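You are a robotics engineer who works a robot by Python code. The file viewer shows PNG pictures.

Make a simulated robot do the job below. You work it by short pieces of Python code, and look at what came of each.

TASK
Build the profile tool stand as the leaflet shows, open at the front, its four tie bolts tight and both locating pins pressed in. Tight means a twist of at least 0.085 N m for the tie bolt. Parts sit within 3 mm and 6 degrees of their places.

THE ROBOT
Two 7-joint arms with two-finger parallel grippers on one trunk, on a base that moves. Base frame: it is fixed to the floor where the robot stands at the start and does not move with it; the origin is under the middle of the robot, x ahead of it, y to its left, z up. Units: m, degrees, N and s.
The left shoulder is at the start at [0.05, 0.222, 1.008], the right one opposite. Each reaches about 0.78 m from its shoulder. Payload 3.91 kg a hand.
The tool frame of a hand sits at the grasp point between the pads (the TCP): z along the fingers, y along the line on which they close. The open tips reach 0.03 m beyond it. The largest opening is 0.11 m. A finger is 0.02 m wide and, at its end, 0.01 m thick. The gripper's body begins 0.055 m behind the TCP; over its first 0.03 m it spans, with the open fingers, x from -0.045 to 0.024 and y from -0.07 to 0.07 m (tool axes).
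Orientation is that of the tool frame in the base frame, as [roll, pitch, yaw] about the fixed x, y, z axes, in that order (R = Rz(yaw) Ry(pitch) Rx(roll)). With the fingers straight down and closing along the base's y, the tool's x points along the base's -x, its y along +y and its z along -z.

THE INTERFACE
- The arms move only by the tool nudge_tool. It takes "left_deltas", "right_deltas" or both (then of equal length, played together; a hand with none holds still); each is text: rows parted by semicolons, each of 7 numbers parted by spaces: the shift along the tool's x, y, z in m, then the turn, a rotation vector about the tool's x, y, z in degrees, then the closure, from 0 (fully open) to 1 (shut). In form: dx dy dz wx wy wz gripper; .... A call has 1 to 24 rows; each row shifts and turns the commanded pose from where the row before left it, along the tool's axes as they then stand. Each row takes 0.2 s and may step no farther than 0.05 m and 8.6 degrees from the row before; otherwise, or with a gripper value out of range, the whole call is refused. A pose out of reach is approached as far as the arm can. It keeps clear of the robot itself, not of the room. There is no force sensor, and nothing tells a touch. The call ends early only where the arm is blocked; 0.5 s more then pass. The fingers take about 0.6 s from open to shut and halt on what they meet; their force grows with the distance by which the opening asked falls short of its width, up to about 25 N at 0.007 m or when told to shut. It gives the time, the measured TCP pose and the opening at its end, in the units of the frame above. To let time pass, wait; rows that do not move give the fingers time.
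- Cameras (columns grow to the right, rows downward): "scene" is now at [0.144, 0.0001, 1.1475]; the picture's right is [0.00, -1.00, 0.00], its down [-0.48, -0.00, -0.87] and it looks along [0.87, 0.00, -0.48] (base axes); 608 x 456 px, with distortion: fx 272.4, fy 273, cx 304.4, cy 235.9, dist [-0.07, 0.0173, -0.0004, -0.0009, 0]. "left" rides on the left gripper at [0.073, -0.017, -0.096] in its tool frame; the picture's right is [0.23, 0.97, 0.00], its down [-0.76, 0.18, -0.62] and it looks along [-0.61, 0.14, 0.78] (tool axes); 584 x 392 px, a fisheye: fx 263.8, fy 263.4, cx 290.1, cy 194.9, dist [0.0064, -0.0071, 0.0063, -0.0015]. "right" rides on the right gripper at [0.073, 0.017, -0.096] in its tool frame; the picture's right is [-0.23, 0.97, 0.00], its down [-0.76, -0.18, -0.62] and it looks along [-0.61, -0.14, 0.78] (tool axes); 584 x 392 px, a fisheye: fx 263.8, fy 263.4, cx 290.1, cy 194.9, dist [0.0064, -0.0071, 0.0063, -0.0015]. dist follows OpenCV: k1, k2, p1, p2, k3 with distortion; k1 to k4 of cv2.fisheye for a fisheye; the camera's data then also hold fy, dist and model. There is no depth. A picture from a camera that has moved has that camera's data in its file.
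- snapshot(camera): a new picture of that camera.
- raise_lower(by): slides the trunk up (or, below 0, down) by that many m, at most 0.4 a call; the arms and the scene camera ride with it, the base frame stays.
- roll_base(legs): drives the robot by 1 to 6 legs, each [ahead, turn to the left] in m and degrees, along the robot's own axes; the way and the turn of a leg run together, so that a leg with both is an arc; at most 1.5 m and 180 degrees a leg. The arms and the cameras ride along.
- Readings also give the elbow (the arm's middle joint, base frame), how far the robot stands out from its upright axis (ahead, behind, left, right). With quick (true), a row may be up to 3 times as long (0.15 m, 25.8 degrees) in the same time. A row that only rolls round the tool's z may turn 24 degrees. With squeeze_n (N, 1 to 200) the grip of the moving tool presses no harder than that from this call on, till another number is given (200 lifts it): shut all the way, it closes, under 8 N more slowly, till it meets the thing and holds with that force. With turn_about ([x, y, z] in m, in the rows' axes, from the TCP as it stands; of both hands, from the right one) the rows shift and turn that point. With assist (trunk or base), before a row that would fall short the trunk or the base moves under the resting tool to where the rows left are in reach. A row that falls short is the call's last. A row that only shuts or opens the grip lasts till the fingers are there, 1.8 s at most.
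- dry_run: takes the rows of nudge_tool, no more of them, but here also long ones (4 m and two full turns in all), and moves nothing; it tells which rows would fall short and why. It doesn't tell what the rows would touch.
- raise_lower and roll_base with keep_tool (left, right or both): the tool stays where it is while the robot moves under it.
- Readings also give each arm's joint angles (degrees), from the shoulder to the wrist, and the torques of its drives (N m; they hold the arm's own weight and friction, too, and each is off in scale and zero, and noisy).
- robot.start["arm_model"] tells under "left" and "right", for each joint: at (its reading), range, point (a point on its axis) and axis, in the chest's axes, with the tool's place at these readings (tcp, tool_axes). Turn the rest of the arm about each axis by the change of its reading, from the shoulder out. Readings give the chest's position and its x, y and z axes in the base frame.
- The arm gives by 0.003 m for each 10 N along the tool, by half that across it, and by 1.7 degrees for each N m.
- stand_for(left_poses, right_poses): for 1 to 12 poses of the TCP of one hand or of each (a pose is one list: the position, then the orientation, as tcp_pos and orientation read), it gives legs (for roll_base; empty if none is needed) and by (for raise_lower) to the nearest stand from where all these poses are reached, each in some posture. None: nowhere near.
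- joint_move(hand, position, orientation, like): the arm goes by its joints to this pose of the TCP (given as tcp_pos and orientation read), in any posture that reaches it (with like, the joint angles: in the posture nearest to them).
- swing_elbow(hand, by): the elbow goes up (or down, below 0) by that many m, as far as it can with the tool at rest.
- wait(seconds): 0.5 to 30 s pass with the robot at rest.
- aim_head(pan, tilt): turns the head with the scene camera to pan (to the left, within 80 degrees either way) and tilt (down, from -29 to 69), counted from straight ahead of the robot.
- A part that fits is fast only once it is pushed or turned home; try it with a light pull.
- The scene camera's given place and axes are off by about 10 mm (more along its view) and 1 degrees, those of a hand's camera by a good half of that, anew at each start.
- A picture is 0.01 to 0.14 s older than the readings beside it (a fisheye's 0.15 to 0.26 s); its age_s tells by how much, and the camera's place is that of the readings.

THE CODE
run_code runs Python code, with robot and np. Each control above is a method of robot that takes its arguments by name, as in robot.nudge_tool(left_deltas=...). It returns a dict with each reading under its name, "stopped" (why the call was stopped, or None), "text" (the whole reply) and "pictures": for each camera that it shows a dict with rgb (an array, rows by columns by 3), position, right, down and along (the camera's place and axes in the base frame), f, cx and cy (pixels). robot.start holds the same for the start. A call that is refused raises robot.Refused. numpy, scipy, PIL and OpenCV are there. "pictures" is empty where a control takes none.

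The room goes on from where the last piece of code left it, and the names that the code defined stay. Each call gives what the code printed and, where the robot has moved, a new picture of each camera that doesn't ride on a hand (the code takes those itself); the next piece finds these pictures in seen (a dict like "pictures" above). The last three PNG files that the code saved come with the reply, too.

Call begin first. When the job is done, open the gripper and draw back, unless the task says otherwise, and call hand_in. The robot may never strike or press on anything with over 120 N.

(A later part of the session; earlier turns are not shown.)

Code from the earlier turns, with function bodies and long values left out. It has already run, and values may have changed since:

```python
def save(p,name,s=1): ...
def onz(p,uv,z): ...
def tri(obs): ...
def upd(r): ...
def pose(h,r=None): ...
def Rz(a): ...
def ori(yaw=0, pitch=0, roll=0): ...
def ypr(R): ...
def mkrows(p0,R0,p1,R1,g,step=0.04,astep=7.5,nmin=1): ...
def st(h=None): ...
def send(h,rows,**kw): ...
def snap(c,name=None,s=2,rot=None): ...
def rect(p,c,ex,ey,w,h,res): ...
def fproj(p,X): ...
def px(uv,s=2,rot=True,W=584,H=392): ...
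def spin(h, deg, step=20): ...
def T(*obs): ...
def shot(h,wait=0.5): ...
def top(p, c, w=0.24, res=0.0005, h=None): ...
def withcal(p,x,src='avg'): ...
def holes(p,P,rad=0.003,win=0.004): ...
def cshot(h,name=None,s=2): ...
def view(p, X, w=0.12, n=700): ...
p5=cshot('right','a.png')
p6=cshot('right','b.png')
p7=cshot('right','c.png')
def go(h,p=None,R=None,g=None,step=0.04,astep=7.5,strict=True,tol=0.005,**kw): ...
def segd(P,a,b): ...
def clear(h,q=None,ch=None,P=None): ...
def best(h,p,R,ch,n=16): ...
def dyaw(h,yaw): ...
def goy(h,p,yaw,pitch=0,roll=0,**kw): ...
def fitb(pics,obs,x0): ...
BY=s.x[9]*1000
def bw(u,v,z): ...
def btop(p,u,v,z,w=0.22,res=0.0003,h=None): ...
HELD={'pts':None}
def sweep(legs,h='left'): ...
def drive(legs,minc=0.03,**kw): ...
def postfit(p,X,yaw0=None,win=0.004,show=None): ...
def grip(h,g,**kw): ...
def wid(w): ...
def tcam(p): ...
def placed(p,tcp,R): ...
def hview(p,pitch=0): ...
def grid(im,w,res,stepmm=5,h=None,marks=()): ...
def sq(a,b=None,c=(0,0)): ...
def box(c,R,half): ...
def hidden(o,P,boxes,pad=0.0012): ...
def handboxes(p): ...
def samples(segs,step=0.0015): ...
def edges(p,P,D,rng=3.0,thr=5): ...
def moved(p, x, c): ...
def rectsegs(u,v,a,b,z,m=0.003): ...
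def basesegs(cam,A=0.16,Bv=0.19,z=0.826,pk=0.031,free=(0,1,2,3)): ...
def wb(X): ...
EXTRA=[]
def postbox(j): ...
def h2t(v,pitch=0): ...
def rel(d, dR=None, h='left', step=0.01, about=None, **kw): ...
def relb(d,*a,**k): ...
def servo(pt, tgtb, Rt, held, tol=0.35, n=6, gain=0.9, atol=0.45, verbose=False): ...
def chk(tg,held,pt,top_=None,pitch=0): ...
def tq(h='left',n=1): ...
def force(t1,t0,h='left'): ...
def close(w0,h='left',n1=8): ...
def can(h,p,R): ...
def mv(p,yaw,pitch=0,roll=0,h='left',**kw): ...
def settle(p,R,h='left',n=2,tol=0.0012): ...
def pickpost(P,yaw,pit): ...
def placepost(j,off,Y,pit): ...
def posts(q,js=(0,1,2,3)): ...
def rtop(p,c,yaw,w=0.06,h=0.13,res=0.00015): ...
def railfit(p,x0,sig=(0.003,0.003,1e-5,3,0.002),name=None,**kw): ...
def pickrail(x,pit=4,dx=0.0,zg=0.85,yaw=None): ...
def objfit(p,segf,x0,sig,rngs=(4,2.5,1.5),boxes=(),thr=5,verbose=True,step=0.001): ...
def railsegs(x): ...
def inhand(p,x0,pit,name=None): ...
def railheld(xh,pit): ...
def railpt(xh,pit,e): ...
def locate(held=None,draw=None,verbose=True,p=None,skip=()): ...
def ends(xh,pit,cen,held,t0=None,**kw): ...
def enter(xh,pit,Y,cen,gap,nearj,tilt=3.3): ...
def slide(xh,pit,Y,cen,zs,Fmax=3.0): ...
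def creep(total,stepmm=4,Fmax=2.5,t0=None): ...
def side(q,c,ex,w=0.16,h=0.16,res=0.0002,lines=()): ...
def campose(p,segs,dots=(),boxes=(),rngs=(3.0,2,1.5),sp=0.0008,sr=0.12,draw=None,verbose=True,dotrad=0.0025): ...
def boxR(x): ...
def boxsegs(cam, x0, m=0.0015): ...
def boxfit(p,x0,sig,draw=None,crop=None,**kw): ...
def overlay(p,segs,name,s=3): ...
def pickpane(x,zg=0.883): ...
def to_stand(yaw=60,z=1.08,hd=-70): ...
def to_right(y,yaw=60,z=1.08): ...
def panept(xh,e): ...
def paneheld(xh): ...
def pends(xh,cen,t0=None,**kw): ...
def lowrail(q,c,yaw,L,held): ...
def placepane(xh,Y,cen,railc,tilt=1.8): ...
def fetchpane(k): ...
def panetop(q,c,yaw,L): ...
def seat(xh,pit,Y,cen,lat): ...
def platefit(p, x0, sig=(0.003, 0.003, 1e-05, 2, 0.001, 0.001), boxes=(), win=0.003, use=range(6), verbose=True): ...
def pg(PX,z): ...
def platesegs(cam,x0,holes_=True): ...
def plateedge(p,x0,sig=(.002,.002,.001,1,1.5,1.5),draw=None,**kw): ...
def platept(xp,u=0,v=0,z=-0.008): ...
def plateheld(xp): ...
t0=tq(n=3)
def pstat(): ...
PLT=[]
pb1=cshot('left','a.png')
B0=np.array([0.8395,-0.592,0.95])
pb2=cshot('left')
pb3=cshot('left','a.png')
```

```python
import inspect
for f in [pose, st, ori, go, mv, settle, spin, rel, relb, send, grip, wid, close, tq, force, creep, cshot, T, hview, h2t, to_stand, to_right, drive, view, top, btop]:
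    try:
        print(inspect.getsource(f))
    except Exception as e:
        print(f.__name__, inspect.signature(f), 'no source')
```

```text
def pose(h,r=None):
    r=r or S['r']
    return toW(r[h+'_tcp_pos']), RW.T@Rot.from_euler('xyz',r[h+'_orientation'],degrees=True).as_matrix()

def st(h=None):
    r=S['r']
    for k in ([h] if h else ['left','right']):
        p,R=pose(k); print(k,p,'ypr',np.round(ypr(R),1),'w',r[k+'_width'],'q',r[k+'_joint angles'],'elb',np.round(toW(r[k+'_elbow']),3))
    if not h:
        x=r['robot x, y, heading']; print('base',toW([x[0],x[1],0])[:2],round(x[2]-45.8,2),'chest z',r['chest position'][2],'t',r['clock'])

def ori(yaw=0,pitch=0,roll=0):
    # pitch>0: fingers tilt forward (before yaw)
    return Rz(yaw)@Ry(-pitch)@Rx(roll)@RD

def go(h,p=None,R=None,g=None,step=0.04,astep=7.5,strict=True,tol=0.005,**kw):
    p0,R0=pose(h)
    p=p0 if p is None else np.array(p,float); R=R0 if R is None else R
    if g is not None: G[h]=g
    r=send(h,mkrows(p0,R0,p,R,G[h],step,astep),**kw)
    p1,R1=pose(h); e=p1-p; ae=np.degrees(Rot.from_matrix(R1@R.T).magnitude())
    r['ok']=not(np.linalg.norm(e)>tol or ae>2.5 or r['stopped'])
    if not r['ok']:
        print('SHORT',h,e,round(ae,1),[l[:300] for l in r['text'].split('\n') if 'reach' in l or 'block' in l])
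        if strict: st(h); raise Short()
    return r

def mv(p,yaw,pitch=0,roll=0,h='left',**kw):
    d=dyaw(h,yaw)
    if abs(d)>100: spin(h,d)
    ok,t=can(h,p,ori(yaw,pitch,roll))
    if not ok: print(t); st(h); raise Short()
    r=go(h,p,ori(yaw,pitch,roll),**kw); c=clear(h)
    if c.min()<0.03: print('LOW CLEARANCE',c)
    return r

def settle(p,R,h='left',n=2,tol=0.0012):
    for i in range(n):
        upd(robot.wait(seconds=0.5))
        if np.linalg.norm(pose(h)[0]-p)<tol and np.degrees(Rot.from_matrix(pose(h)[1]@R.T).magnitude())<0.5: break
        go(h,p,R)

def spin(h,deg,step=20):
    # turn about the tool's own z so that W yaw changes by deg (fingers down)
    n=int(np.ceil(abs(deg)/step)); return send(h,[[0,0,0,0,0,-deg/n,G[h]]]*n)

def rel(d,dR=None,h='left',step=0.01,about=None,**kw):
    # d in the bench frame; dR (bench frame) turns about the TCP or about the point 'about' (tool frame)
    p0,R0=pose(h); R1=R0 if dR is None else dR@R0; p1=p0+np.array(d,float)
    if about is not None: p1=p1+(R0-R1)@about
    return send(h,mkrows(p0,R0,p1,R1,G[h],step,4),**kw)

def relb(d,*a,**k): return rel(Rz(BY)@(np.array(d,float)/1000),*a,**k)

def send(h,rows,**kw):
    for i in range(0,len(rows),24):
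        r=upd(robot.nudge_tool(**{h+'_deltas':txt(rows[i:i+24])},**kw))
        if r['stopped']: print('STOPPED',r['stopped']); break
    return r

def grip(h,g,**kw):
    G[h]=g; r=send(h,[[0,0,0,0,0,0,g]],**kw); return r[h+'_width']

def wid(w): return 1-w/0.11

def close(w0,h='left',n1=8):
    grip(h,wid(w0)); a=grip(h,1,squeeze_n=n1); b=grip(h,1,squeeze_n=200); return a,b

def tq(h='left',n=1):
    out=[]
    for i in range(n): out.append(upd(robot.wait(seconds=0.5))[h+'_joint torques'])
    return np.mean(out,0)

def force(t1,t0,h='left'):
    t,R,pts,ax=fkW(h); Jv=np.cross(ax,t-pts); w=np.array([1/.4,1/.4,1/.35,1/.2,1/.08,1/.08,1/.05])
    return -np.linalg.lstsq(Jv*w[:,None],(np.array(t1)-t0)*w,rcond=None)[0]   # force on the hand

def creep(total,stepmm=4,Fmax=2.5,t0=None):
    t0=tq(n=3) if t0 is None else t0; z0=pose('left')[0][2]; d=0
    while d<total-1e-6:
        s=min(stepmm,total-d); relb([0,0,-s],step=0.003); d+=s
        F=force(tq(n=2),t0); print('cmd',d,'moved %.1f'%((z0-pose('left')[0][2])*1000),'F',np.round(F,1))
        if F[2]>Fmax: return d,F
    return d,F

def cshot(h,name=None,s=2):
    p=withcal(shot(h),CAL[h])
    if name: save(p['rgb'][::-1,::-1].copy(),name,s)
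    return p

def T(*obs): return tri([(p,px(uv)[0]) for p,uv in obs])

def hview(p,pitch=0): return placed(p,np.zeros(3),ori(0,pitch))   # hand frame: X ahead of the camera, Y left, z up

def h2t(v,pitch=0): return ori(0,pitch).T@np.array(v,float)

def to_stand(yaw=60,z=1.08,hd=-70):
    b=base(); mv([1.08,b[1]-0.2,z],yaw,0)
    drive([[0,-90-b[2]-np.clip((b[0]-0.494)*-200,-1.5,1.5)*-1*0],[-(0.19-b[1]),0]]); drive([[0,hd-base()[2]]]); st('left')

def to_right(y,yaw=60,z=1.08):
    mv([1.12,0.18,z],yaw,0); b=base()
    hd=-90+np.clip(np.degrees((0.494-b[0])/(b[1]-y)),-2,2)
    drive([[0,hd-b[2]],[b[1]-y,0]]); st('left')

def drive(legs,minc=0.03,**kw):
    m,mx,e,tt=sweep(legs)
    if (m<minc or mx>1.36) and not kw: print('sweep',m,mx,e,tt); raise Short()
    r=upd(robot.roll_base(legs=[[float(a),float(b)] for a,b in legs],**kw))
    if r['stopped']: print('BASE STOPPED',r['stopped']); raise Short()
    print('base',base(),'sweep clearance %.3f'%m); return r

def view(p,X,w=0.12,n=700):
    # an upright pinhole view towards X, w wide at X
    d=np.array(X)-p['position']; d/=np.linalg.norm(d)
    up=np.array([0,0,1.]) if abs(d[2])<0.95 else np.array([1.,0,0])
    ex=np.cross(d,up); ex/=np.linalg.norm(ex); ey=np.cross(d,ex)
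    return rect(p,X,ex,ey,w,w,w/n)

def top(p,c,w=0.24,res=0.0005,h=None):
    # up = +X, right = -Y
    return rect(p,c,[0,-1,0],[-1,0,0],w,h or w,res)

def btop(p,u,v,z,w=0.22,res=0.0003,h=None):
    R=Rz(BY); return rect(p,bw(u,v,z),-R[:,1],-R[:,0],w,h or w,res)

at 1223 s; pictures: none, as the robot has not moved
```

```python
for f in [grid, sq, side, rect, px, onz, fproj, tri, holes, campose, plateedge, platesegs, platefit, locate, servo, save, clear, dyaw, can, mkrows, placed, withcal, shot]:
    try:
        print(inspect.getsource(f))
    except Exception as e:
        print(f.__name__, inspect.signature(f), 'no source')
st()
ims=[view(p,B0,0.05,400) for p in (pb1,pb2,pb3)]
print([i.shape for i in ims])
n=min(i.shape[0] for i in ims)
save(np.hstack([i[:n] for i in ims]),'bolt_views')
p=cshot('left','now')
```

```text
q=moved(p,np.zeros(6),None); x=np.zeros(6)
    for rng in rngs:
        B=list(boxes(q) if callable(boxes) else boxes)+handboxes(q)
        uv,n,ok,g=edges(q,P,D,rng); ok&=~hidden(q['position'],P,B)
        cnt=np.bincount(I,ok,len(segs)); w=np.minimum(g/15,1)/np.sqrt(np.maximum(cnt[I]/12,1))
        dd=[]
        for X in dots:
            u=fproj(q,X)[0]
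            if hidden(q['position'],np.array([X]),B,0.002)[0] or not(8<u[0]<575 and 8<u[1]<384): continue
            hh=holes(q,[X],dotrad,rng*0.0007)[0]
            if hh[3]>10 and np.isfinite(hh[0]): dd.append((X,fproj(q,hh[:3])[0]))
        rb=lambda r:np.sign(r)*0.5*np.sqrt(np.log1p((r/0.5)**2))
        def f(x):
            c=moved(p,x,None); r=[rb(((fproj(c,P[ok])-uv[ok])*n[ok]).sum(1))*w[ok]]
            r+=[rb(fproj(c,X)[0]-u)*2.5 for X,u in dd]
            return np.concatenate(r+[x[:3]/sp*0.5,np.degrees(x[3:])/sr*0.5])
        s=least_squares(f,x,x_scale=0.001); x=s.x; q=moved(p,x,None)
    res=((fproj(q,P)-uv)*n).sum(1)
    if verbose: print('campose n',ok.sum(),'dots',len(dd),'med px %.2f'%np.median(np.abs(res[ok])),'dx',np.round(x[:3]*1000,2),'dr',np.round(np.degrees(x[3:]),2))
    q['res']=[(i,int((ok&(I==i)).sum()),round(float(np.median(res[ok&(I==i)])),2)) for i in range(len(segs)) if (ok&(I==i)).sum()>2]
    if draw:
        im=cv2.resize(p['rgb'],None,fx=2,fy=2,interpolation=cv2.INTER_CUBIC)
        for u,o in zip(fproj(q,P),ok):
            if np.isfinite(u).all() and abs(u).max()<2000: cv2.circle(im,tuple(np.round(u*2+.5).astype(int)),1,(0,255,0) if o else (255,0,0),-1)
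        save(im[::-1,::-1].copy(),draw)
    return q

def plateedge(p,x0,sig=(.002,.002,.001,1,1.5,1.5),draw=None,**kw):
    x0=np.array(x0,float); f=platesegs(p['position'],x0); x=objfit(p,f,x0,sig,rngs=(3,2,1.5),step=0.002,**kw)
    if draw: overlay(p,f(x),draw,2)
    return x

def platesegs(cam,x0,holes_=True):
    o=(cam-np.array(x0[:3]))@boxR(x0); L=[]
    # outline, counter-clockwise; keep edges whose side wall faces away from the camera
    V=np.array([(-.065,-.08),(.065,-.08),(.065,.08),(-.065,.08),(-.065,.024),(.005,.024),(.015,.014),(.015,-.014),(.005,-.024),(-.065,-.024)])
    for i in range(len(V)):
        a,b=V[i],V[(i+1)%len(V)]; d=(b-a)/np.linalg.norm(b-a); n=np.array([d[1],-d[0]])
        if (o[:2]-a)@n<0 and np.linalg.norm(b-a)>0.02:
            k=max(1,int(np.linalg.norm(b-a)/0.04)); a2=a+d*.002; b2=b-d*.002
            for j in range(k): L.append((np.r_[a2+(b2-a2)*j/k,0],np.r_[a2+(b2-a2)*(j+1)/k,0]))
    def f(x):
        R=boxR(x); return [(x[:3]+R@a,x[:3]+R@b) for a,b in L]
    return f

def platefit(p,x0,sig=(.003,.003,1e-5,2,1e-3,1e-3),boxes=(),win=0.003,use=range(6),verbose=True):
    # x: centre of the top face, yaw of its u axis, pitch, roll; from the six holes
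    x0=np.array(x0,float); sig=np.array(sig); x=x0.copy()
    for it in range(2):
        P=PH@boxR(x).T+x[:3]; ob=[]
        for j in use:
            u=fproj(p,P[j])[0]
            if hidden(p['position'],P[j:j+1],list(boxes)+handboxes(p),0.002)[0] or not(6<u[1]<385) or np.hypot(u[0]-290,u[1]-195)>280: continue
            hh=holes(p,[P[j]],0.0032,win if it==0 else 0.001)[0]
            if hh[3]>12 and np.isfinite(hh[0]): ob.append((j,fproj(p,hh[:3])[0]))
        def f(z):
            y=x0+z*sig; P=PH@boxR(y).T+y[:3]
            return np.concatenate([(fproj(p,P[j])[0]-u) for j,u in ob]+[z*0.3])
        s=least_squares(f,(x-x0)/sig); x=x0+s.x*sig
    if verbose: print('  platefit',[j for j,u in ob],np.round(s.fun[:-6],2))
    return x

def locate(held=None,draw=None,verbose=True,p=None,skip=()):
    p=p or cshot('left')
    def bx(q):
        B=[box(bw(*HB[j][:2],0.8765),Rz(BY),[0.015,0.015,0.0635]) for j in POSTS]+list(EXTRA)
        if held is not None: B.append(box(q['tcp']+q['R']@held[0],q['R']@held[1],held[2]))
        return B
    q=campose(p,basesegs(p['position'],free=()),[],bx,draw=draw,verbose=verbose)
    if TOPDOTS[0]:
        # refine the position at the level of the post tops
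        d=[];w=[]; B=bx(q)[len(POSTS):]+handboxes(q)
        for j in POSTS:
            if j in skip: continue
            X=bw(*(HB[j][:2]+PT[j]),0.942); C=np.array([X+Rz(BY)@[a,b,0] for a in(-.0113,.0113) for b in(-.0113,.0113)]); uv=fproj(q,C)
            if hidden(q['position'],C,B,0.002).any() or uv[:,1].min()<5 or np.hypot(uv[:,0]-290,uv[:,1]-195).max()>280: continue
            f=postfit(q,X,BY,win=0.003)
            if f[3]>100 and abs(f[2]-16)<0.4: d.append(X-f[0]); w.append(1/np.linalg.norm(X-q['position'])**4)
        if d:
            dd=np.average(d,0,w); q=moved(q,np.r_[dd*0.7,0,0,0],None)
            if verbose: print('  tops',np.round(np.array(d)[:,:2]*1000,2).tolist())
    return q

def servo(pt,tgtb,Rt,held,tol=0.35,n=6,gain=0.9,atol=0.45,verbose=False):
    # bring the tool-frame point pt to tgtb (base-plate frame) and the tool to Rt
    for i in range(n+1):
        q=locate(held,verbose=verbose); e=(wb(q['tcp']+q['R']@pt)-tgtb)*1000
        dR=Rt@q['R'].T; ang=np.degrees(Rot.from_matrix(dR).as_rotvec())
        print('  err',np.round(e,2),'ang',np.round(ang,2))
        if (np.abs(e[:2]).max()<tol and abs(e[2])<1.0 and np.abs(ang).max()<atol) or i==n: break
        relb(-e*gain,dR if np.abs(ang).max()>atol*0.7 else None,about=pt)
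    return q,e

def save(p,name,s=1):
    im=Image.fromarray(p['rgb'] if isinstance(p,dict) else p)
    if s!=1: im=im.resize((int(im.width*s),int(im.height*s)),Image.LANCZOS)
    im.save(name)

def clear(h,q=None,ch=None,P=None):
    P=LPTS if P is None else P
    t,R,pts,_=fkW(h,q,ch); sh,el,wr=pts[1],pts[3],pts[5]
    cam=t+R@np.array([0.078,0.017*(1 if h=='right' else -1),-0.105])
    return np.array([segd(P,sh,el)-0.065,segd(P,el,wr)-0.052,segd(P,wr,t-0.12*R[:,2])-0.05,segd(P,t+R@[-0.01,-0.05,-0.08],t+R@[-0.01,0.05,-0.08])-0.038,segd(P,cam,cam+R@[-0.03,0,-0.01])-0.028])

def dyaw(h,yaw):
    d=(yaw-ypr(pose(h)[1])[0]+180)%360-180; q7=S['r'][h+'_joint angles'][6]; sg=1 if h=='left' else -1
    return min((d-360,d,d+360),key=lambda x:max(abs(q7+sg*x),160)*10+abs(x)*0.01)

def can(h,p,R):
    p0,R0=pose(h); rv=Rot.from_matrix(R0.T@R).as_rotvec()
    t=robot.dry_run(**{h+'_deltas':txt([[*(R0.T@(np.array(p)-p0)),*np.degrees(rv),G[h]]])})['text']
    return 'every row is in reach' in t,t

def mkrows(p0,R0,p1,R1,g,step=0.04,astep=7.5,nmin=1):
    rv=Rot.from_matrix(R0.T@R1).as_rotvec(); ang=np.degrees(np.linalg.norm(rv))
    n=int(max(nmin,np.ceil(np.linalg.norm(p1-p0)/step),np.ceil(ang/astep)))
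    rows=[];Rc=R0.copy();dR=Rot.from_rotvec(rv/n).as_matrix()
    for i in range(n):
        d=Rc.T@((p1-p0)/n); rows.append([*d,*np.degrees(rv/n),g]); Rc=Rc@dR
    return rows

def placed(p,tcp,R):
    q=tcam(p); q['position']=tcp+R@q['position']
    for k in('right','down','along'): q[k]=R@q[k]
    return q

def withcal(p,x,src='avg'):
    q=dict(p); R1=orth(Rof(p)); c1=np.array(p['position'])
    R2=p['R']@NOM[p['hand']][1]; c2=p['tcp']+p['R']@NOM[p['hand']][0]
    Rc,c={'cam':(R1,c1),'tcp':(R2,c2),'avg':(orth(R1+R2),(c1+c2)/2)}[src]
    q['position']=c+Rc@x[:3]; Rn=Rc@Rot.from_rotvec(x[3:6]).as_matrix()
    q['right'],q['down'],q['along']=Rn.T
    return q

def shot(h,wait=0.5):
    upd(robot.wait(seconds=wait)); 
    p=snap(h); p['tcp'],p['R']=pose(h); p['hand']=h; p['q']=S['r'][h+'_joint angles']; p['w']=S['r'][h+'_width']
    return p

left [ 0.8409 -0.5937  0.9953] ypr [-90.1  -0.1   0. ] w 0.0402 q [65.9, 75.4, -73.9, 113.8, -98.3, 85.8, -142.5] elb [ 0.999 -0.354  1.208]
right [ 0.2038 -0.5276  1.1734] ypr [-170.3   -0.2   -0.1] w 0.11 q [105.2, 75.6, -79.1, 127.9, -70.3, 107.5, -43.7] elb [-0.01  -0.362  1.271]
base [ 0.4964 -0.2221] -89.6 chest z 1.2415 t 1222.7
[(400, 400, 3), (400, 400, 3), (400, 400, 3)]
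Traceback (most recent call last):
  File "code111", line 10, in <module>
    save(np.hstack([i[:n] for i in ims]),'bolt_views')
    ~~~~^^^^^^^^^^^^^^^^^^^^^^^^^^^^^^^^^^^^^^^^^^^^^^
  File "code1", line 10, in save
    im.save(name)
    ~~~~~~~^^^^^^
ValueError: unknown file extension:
at 1223 s; pictures: none, as the robot has not moved
```

```python
save(np.hstack([i[:n] for i in ims]),'bolt_views.png')
p=cshot('left','now.png')
```

```text
at 1223 s; pictures: scene, bolt_views.png, now.png
```

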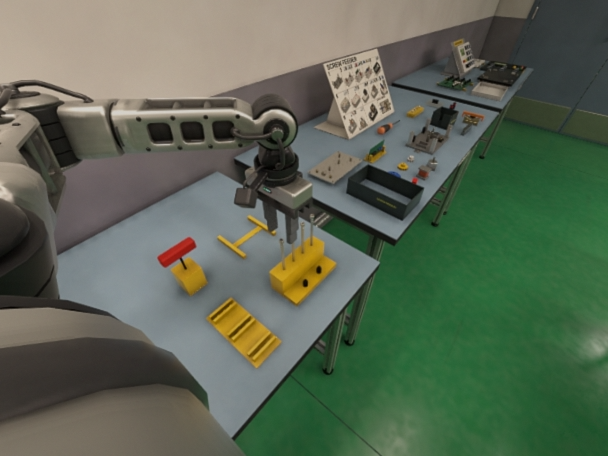

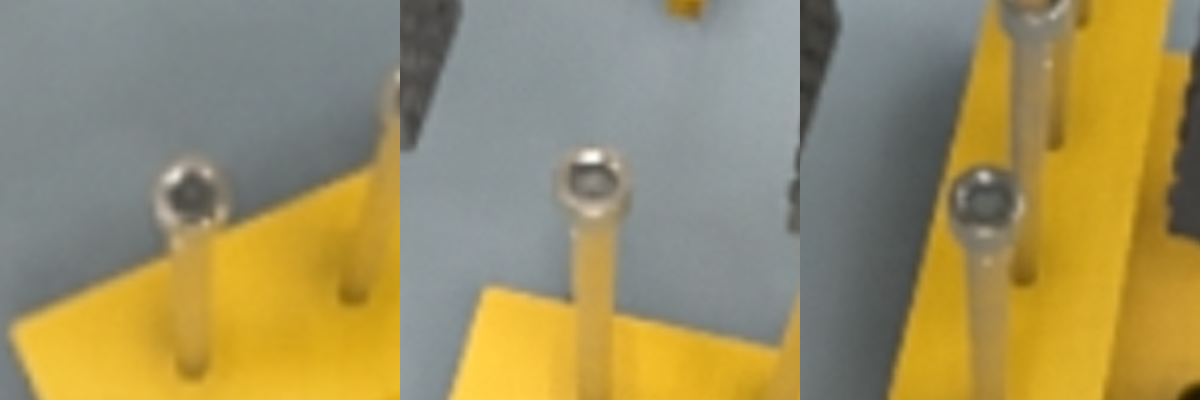

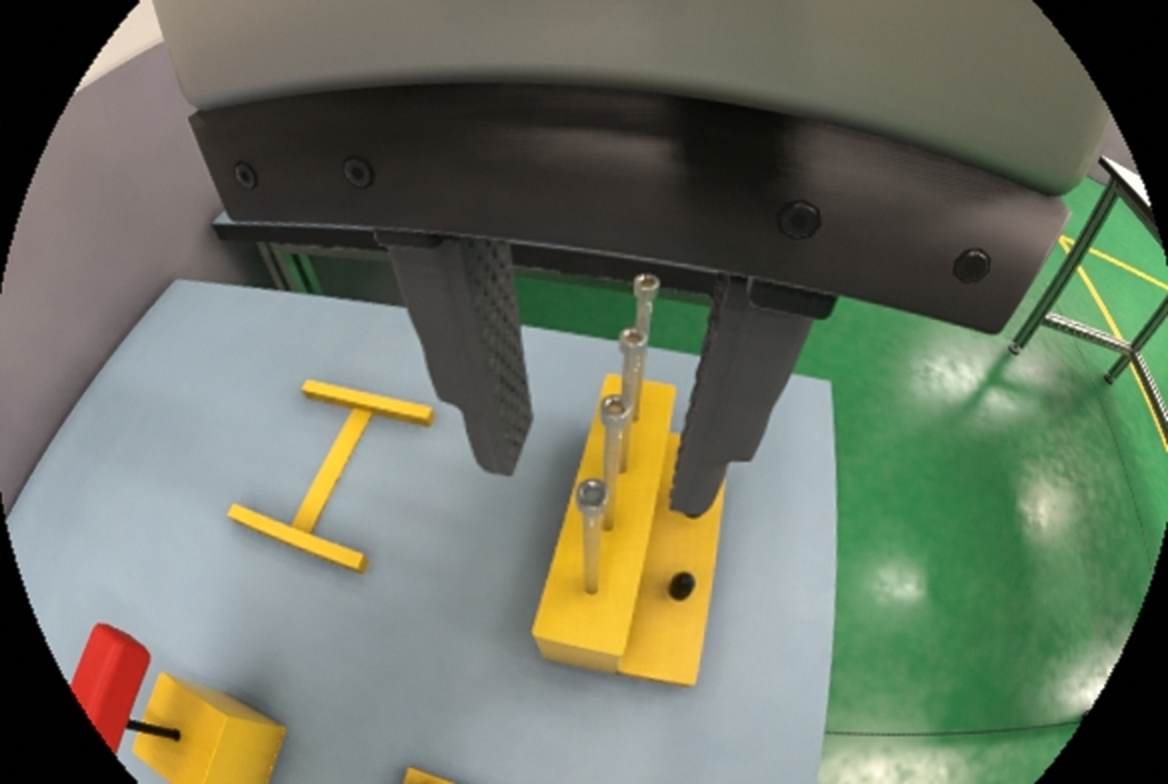

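```python
import os,glob
print(os.getcwd(), sorted(glob.glob('*.png'),key=os.path.getmtime))
def vray(p,X,uv,w=0.05,n=400):
    d=np.array(X)-p['position']; d/=np.linalg.norm(d)
    up=np.array([0,0,1.]) if abs(d[2])<0.95 else np.array([1.,0,0])
    ex=np.cross(d,up); ex/=np.linalg.norm(ex); ey=np.cross(d,ex)
    P=np.array(X)+ex*(uv[0]-n/2+.5)*w/n+ey*(uv[1]-n/2+.5)*w/n
    return fproj(p,P)[0]
print(tri([(pb1,vray(pb1,B0,(190,192))),(pb2,vray(pb2,B0,(194,179))),(pb3,vray(pb3,B0,(186,198)))]))
print(tri([(pb1,vray(pb1,B0,(191,368))),(pb3,fproj(pb3,onz(pb3,px((591,588)),0.86))[0])]))
```

```text
/workdir/runs/start0 ['c.png', 'b.png', 'a.png', 'bolt_views.png', 'now.png']
(array([ 0.8408, -0.5909,  0.952 ]), [0.5, 0.3, 0.2])
(array([ 0.8406, -0.591 ,  0.8582]), [0.7, 0.7])
at 1223 s; pictures: none, as the robot has not moved
```

```python
B1=np.array([0.8408,-0.5909,0.952])
R=ori(-90)
grip('left',wid(0.03))
mv([B1[0]+0.0003,B1[1],0.990],-90); 
tgt=np.array([B1[0]+0.0003,B1[1],0.974]); go('left',tgt,R,step=0.008); settle(tgt,R); st('left')
pb4=cshot('left','a.png')
save(view(pb4,B1,0.06,720),'b.png')
print(B1-pb4['tcp'])
```

```text
left [ 0.8406 -0.5915  0.9743] ypr [-90.   -0.1   0. ] w 0.0305 q [63.4, 75.3, -75.2, 113.2, -100.4, 82.6, -142.5] elb [ 1.    -0.353  1.203]
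[ 0.0002  0.0007 -0.0224]
at 1228 s; pictures: scene, a.png, b.png
```

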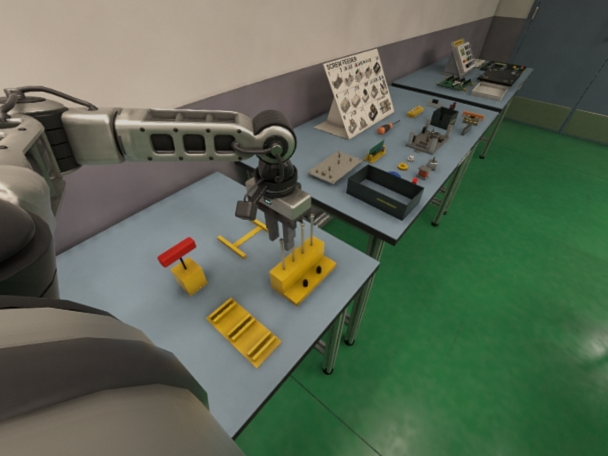

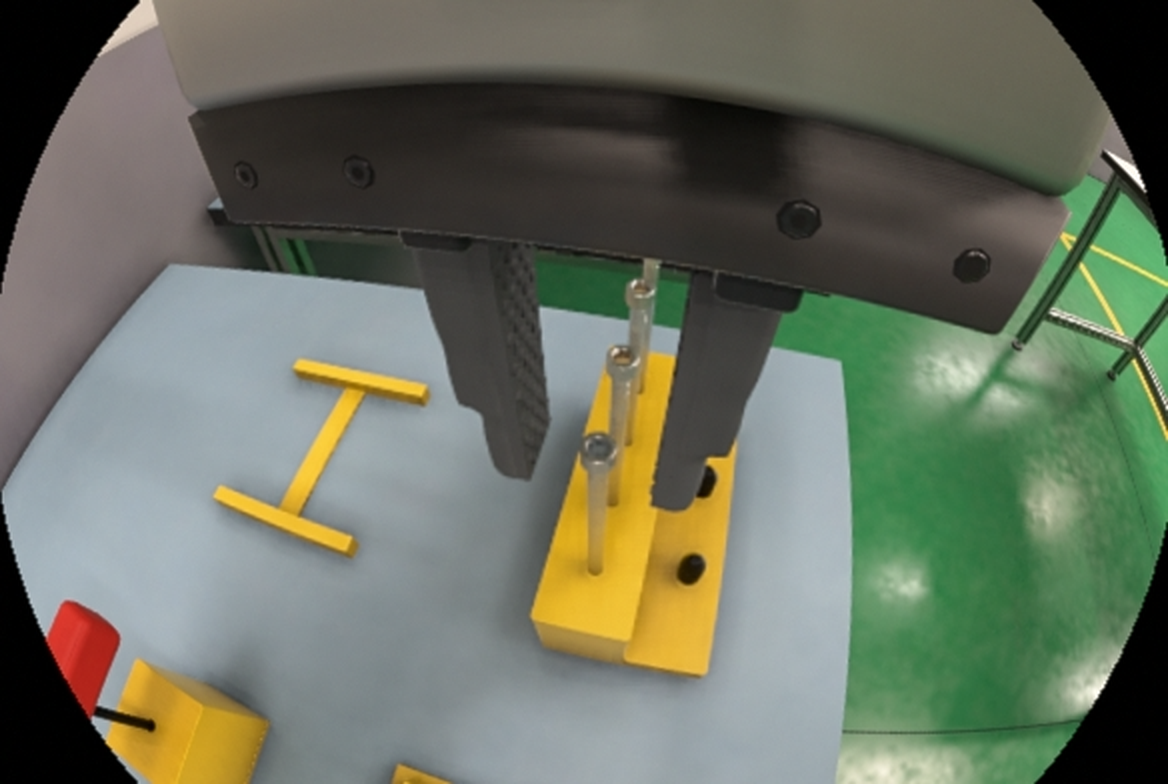

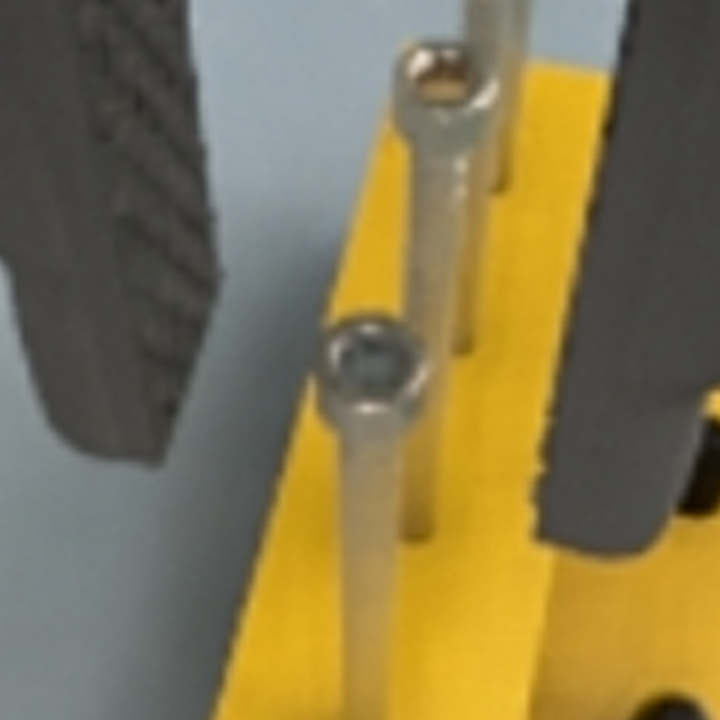

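```python
print(close(0.016))
pb5=cshot('left'); t0=tq(n=3)
rel([0,0,0.015],step=0.004); print(force(tq(n=3),t0)); st('left')
pb6=cshot('left','a.png')
save(np.hstack([view(hview(q),[0,0,-0.022],0.06,600) for q in (pb5,pb6)]),'b.png')
```

```text
(0.0094, 0.009)
[-0.2312  0.3031 -0.7314]
left [ 0.8406 -0.5894  0.9876] ypr [-90.1   0.5  -0.1] w 0.009 q [64.5, 76.3, -73.9, 114.6, -99.2, 84.1, -142.4] elb [ 1.001 -0.349  1.211]
at 1235 s; pictures: scene, a.png, b.png
```

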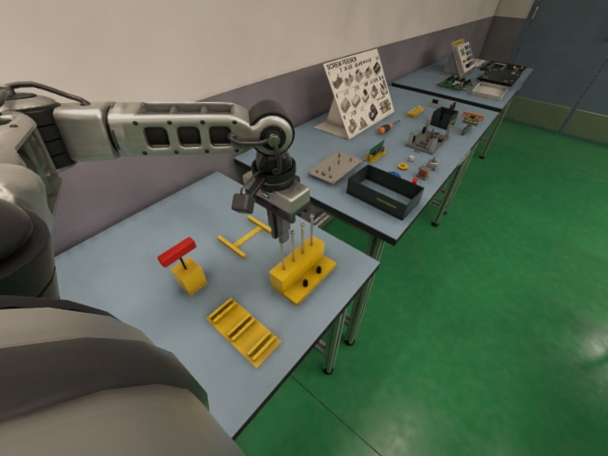

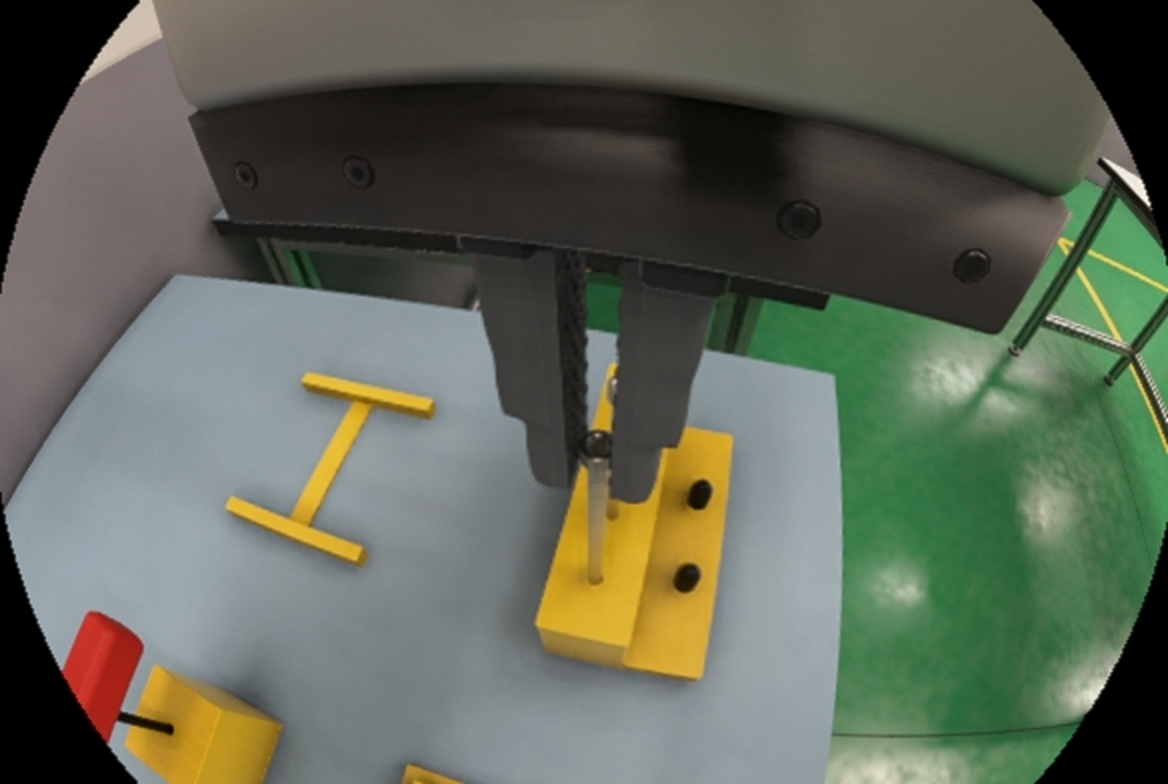

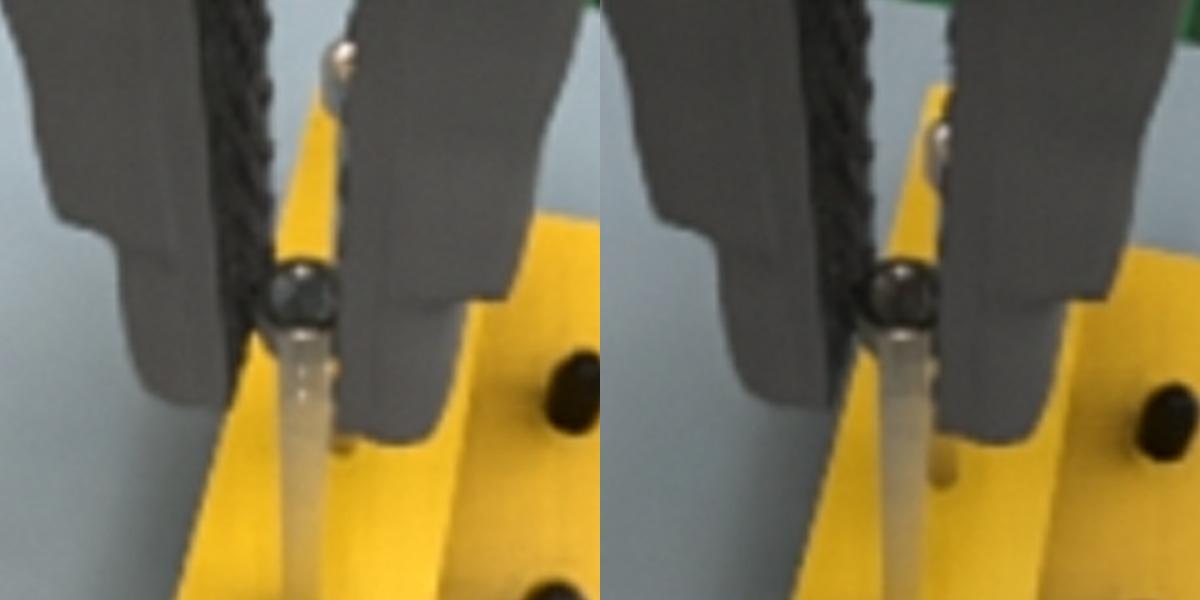

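```python
go('left',[B1[0]+0.0003,B1[1],1.02],R,step=0.008)
pb7=cshot('left')
go('left',[B1[0]+0.0003,B1[1],1.14],R,step=0.015)
pb8=cshot('left','a.png'); st('left')
hv=hview(pb8)
save(np.hstack([rect(hv,[0,0,-0.10],[0,-1,0],[0,0,-1],0.06,0.2,0.0002),view(hv,[0,0,-0.12],0.1,1000)[:1000]]),'b.png')
sc=snap('scene'); print(sc.keys())
save(view(sc,[B1[0],B1[1],1.03],0.3,900),'c.png')
```

```text
left [ 0.8419 -0.5912  1.1395] ypr [-89.9   0.1   0.3] w 0.009 q [80.2, 73.6, -61.2, 112.8, -85.2, 109.0, -141.0] elb [ 0.997 -0.368  1.234]
dict_keys(['position', 'right', 'down', 'along', 'f', 'cx', 'cy', 'fy', 'dist', 'model', 'age_s', 'rgb'])
at 1240 s; pictures: scene, a.png, b.png, c.png
```

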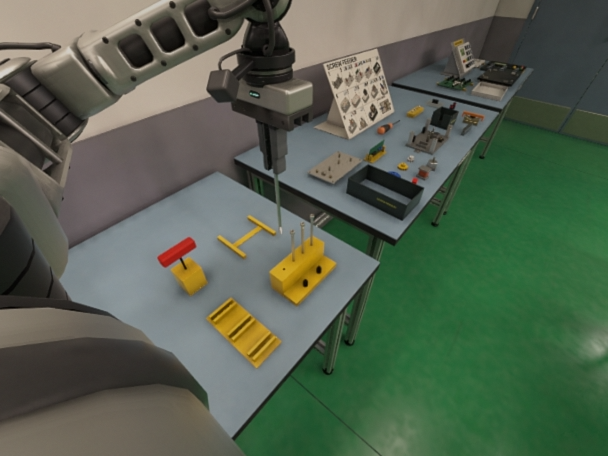

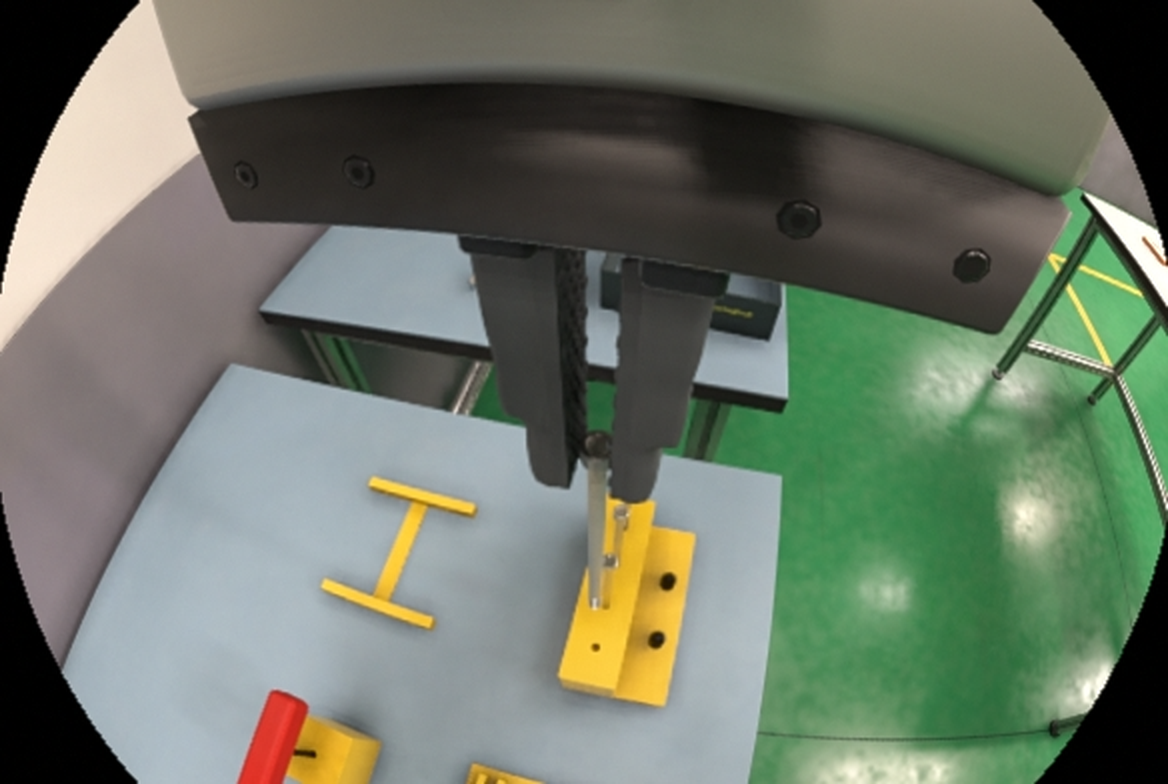

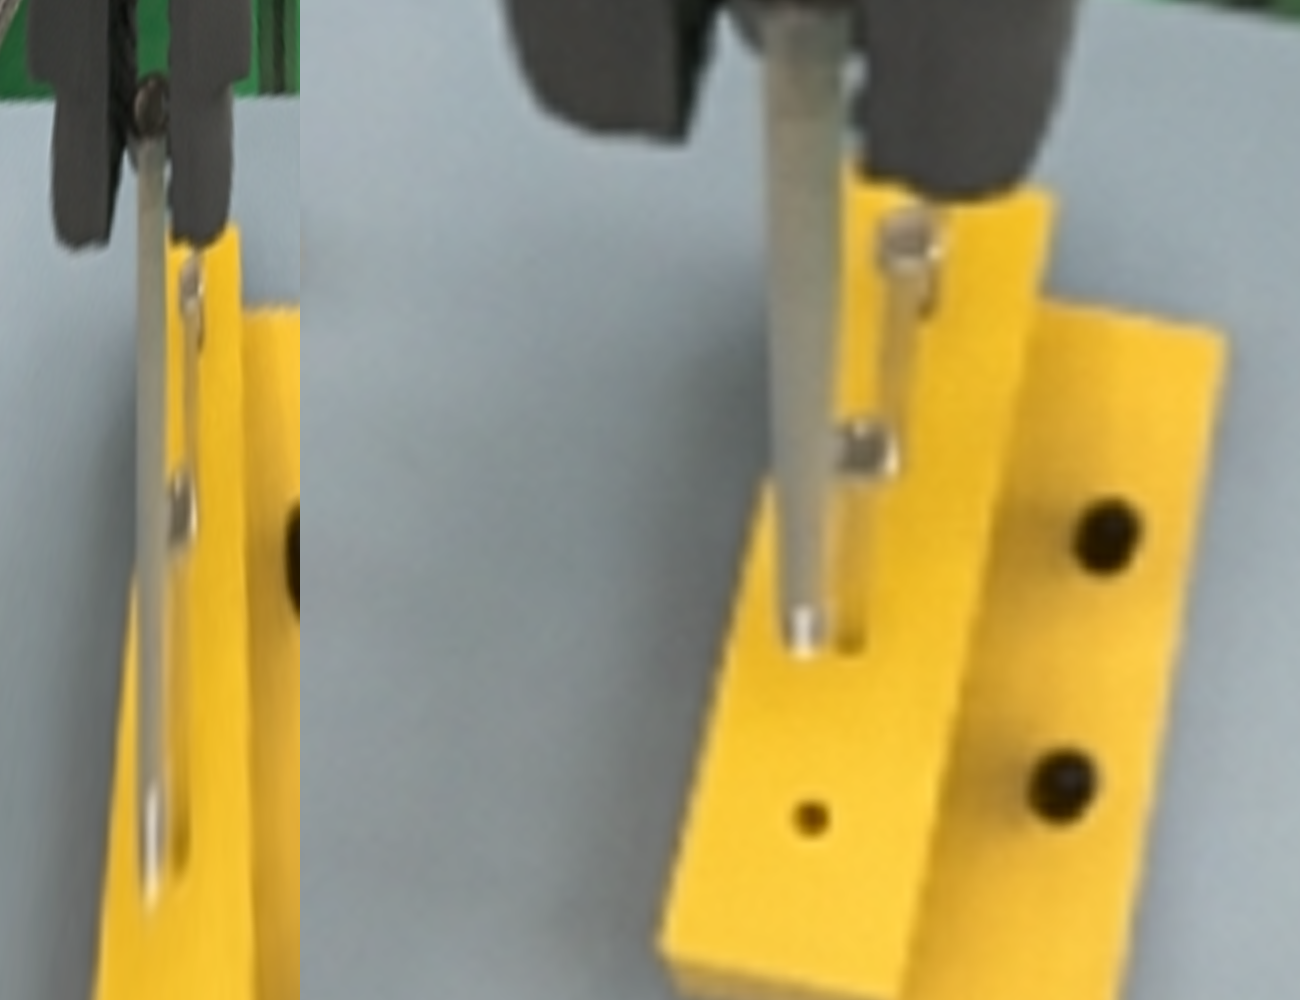

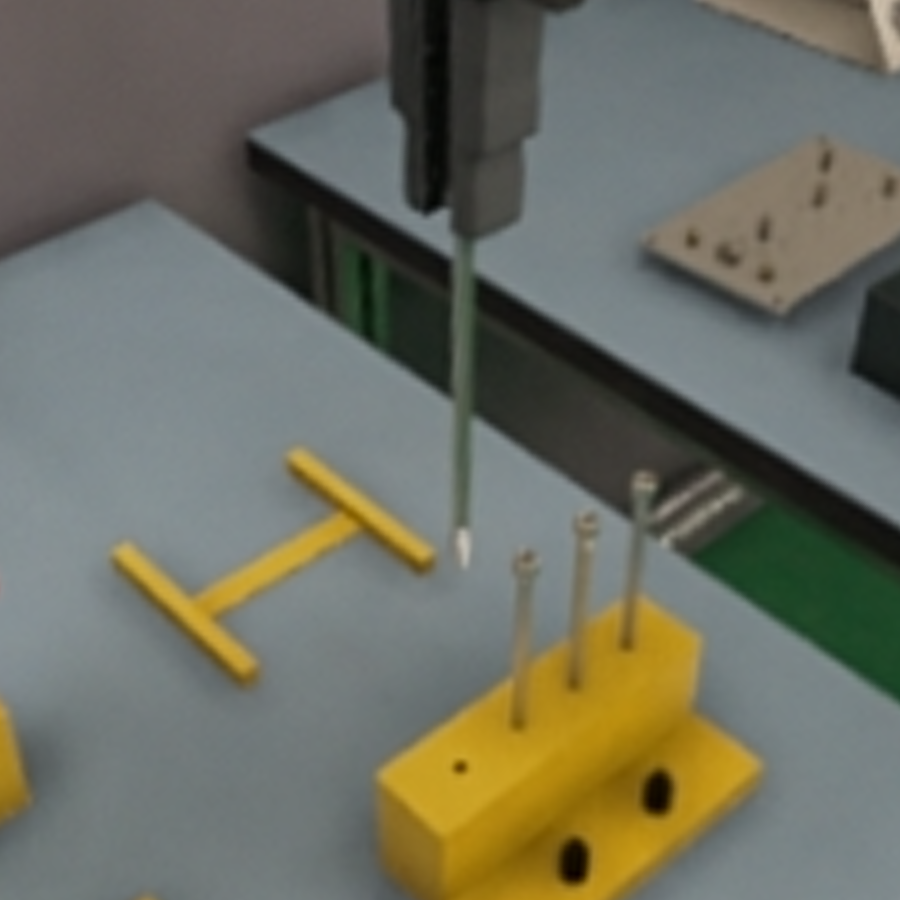

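```python
def stip(name=None,zt=-0.171):
    upd(robot.wait(seconds=0.5)); s=snap('scene'); p,R=pose('left')
    c=p+R@h2t([0,0,zt+0.03]); d=c-s['position']; ex=np.cross(d,[0,0,1.]); ex/=np.linalg.norm(ex)
    im=rect(s,c,ex,[0,0,-1],0.04,0.12,0.0002)
    return im,ex,p,R
ims=[];obs=[]
for y in (-90,0,90,180):
    if y!=-90: spin('left',90)
    im,ex,p_,R_=stip(); ims.append(im); obs.append((ex,p_,R_)); print(y,np.round(p_,4),np.round(ypr(R_),2),ex)
save(np.hstack(ims),'a.png',1.5)
spin('left',-120); st('left')
```

```text
-90 [ 0.842  -0.5911  1.1395] [-89.9   0.1   0.3] [-0.6708 -0.7417  0.    ]
0 [ 0.841  -0.5892  1.1397] [-0.3  0.1  0. ] [-0.6695 -0.7428  0.    ]
90 [ 0.8417 -0.5904  1.1392] [89.8 -0.2 -0.2] [-0.6708 -0.7416  0.    ]
180 [ 0.8419 -0.5904  1.1396] [179.6  -0.2   0.3] [-0.6708 -0.7417  0.    ]
left [ 0.842  -0.5906  1.1397] ypr [59.9 -0.  -0.3] w 0.009 q [83.2, 74.4, -64.8, 113.2, -84.6, 107.7, 8.9] elb [ 1.    -0.362  1.24 ]
at 1249 s; pictures: scene, a.png
```

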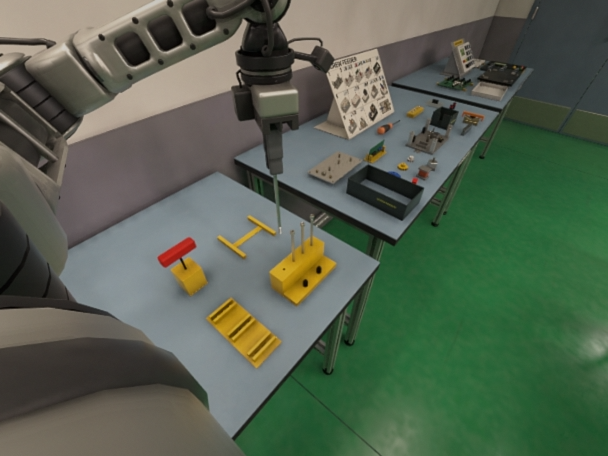

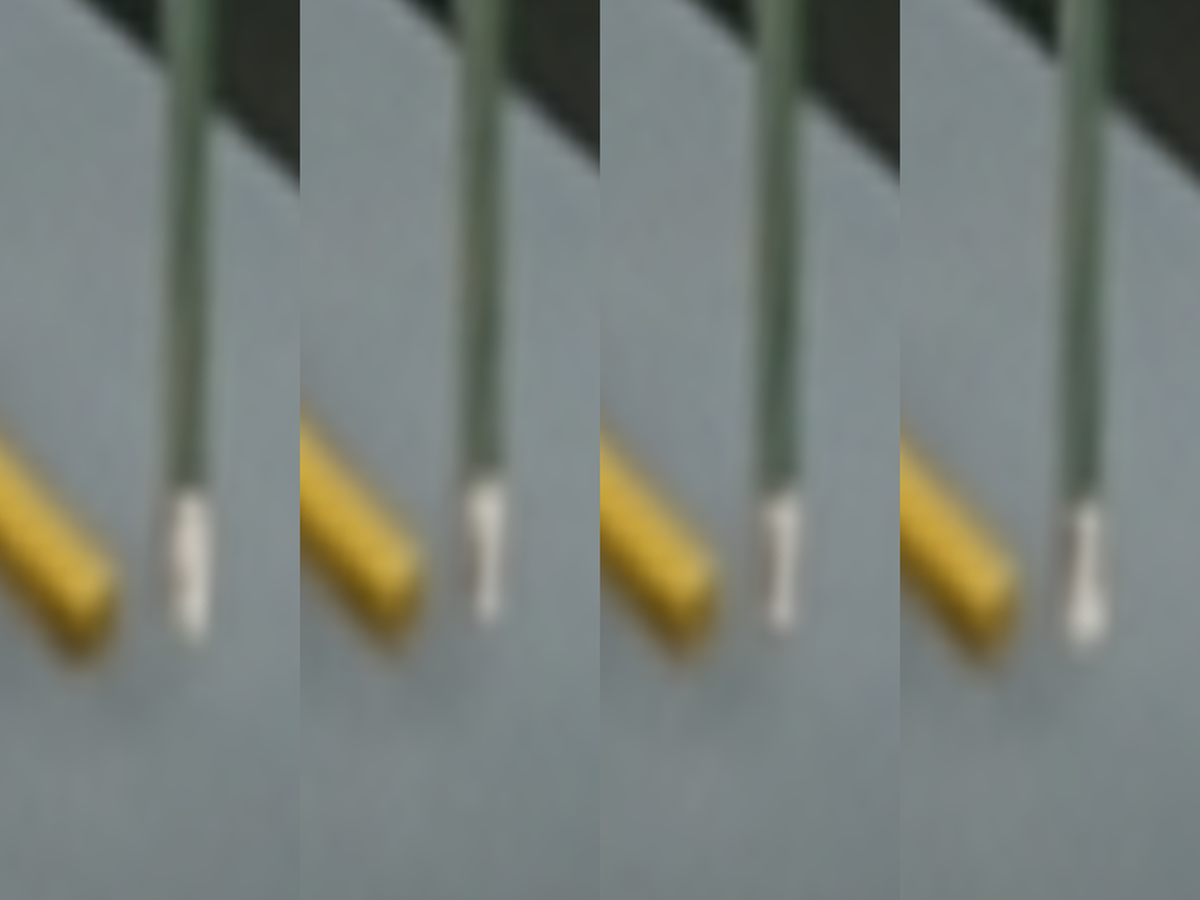

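```python
HELD['pts']=np.array([h2t([0,0,z]) for z in (-0.05,-0.1,-0.171)])
mv([0.86,-0.58,1.17],60)
to_stand(60,1.17)
r=upd(robot.aim_head(pan=60,tilt=35))
p=cshot('left','a.png')
```

```text
base [  0.4956   0.2018 -90.2   ] sweep clearance 0.133
base [  0.4936   0.199  -70.5   ] sweep clearance 0.137
left [1.1177 0.2012 1.1711] ypr [79.3  0.1  0.2] w 0.009 q [66.9, 117.4, -56.0, 97.8, -77.6, 101.6, -45.6] elb [0.939 0.423 1.299]
at 1257 s; pictures: scene, a.png
```

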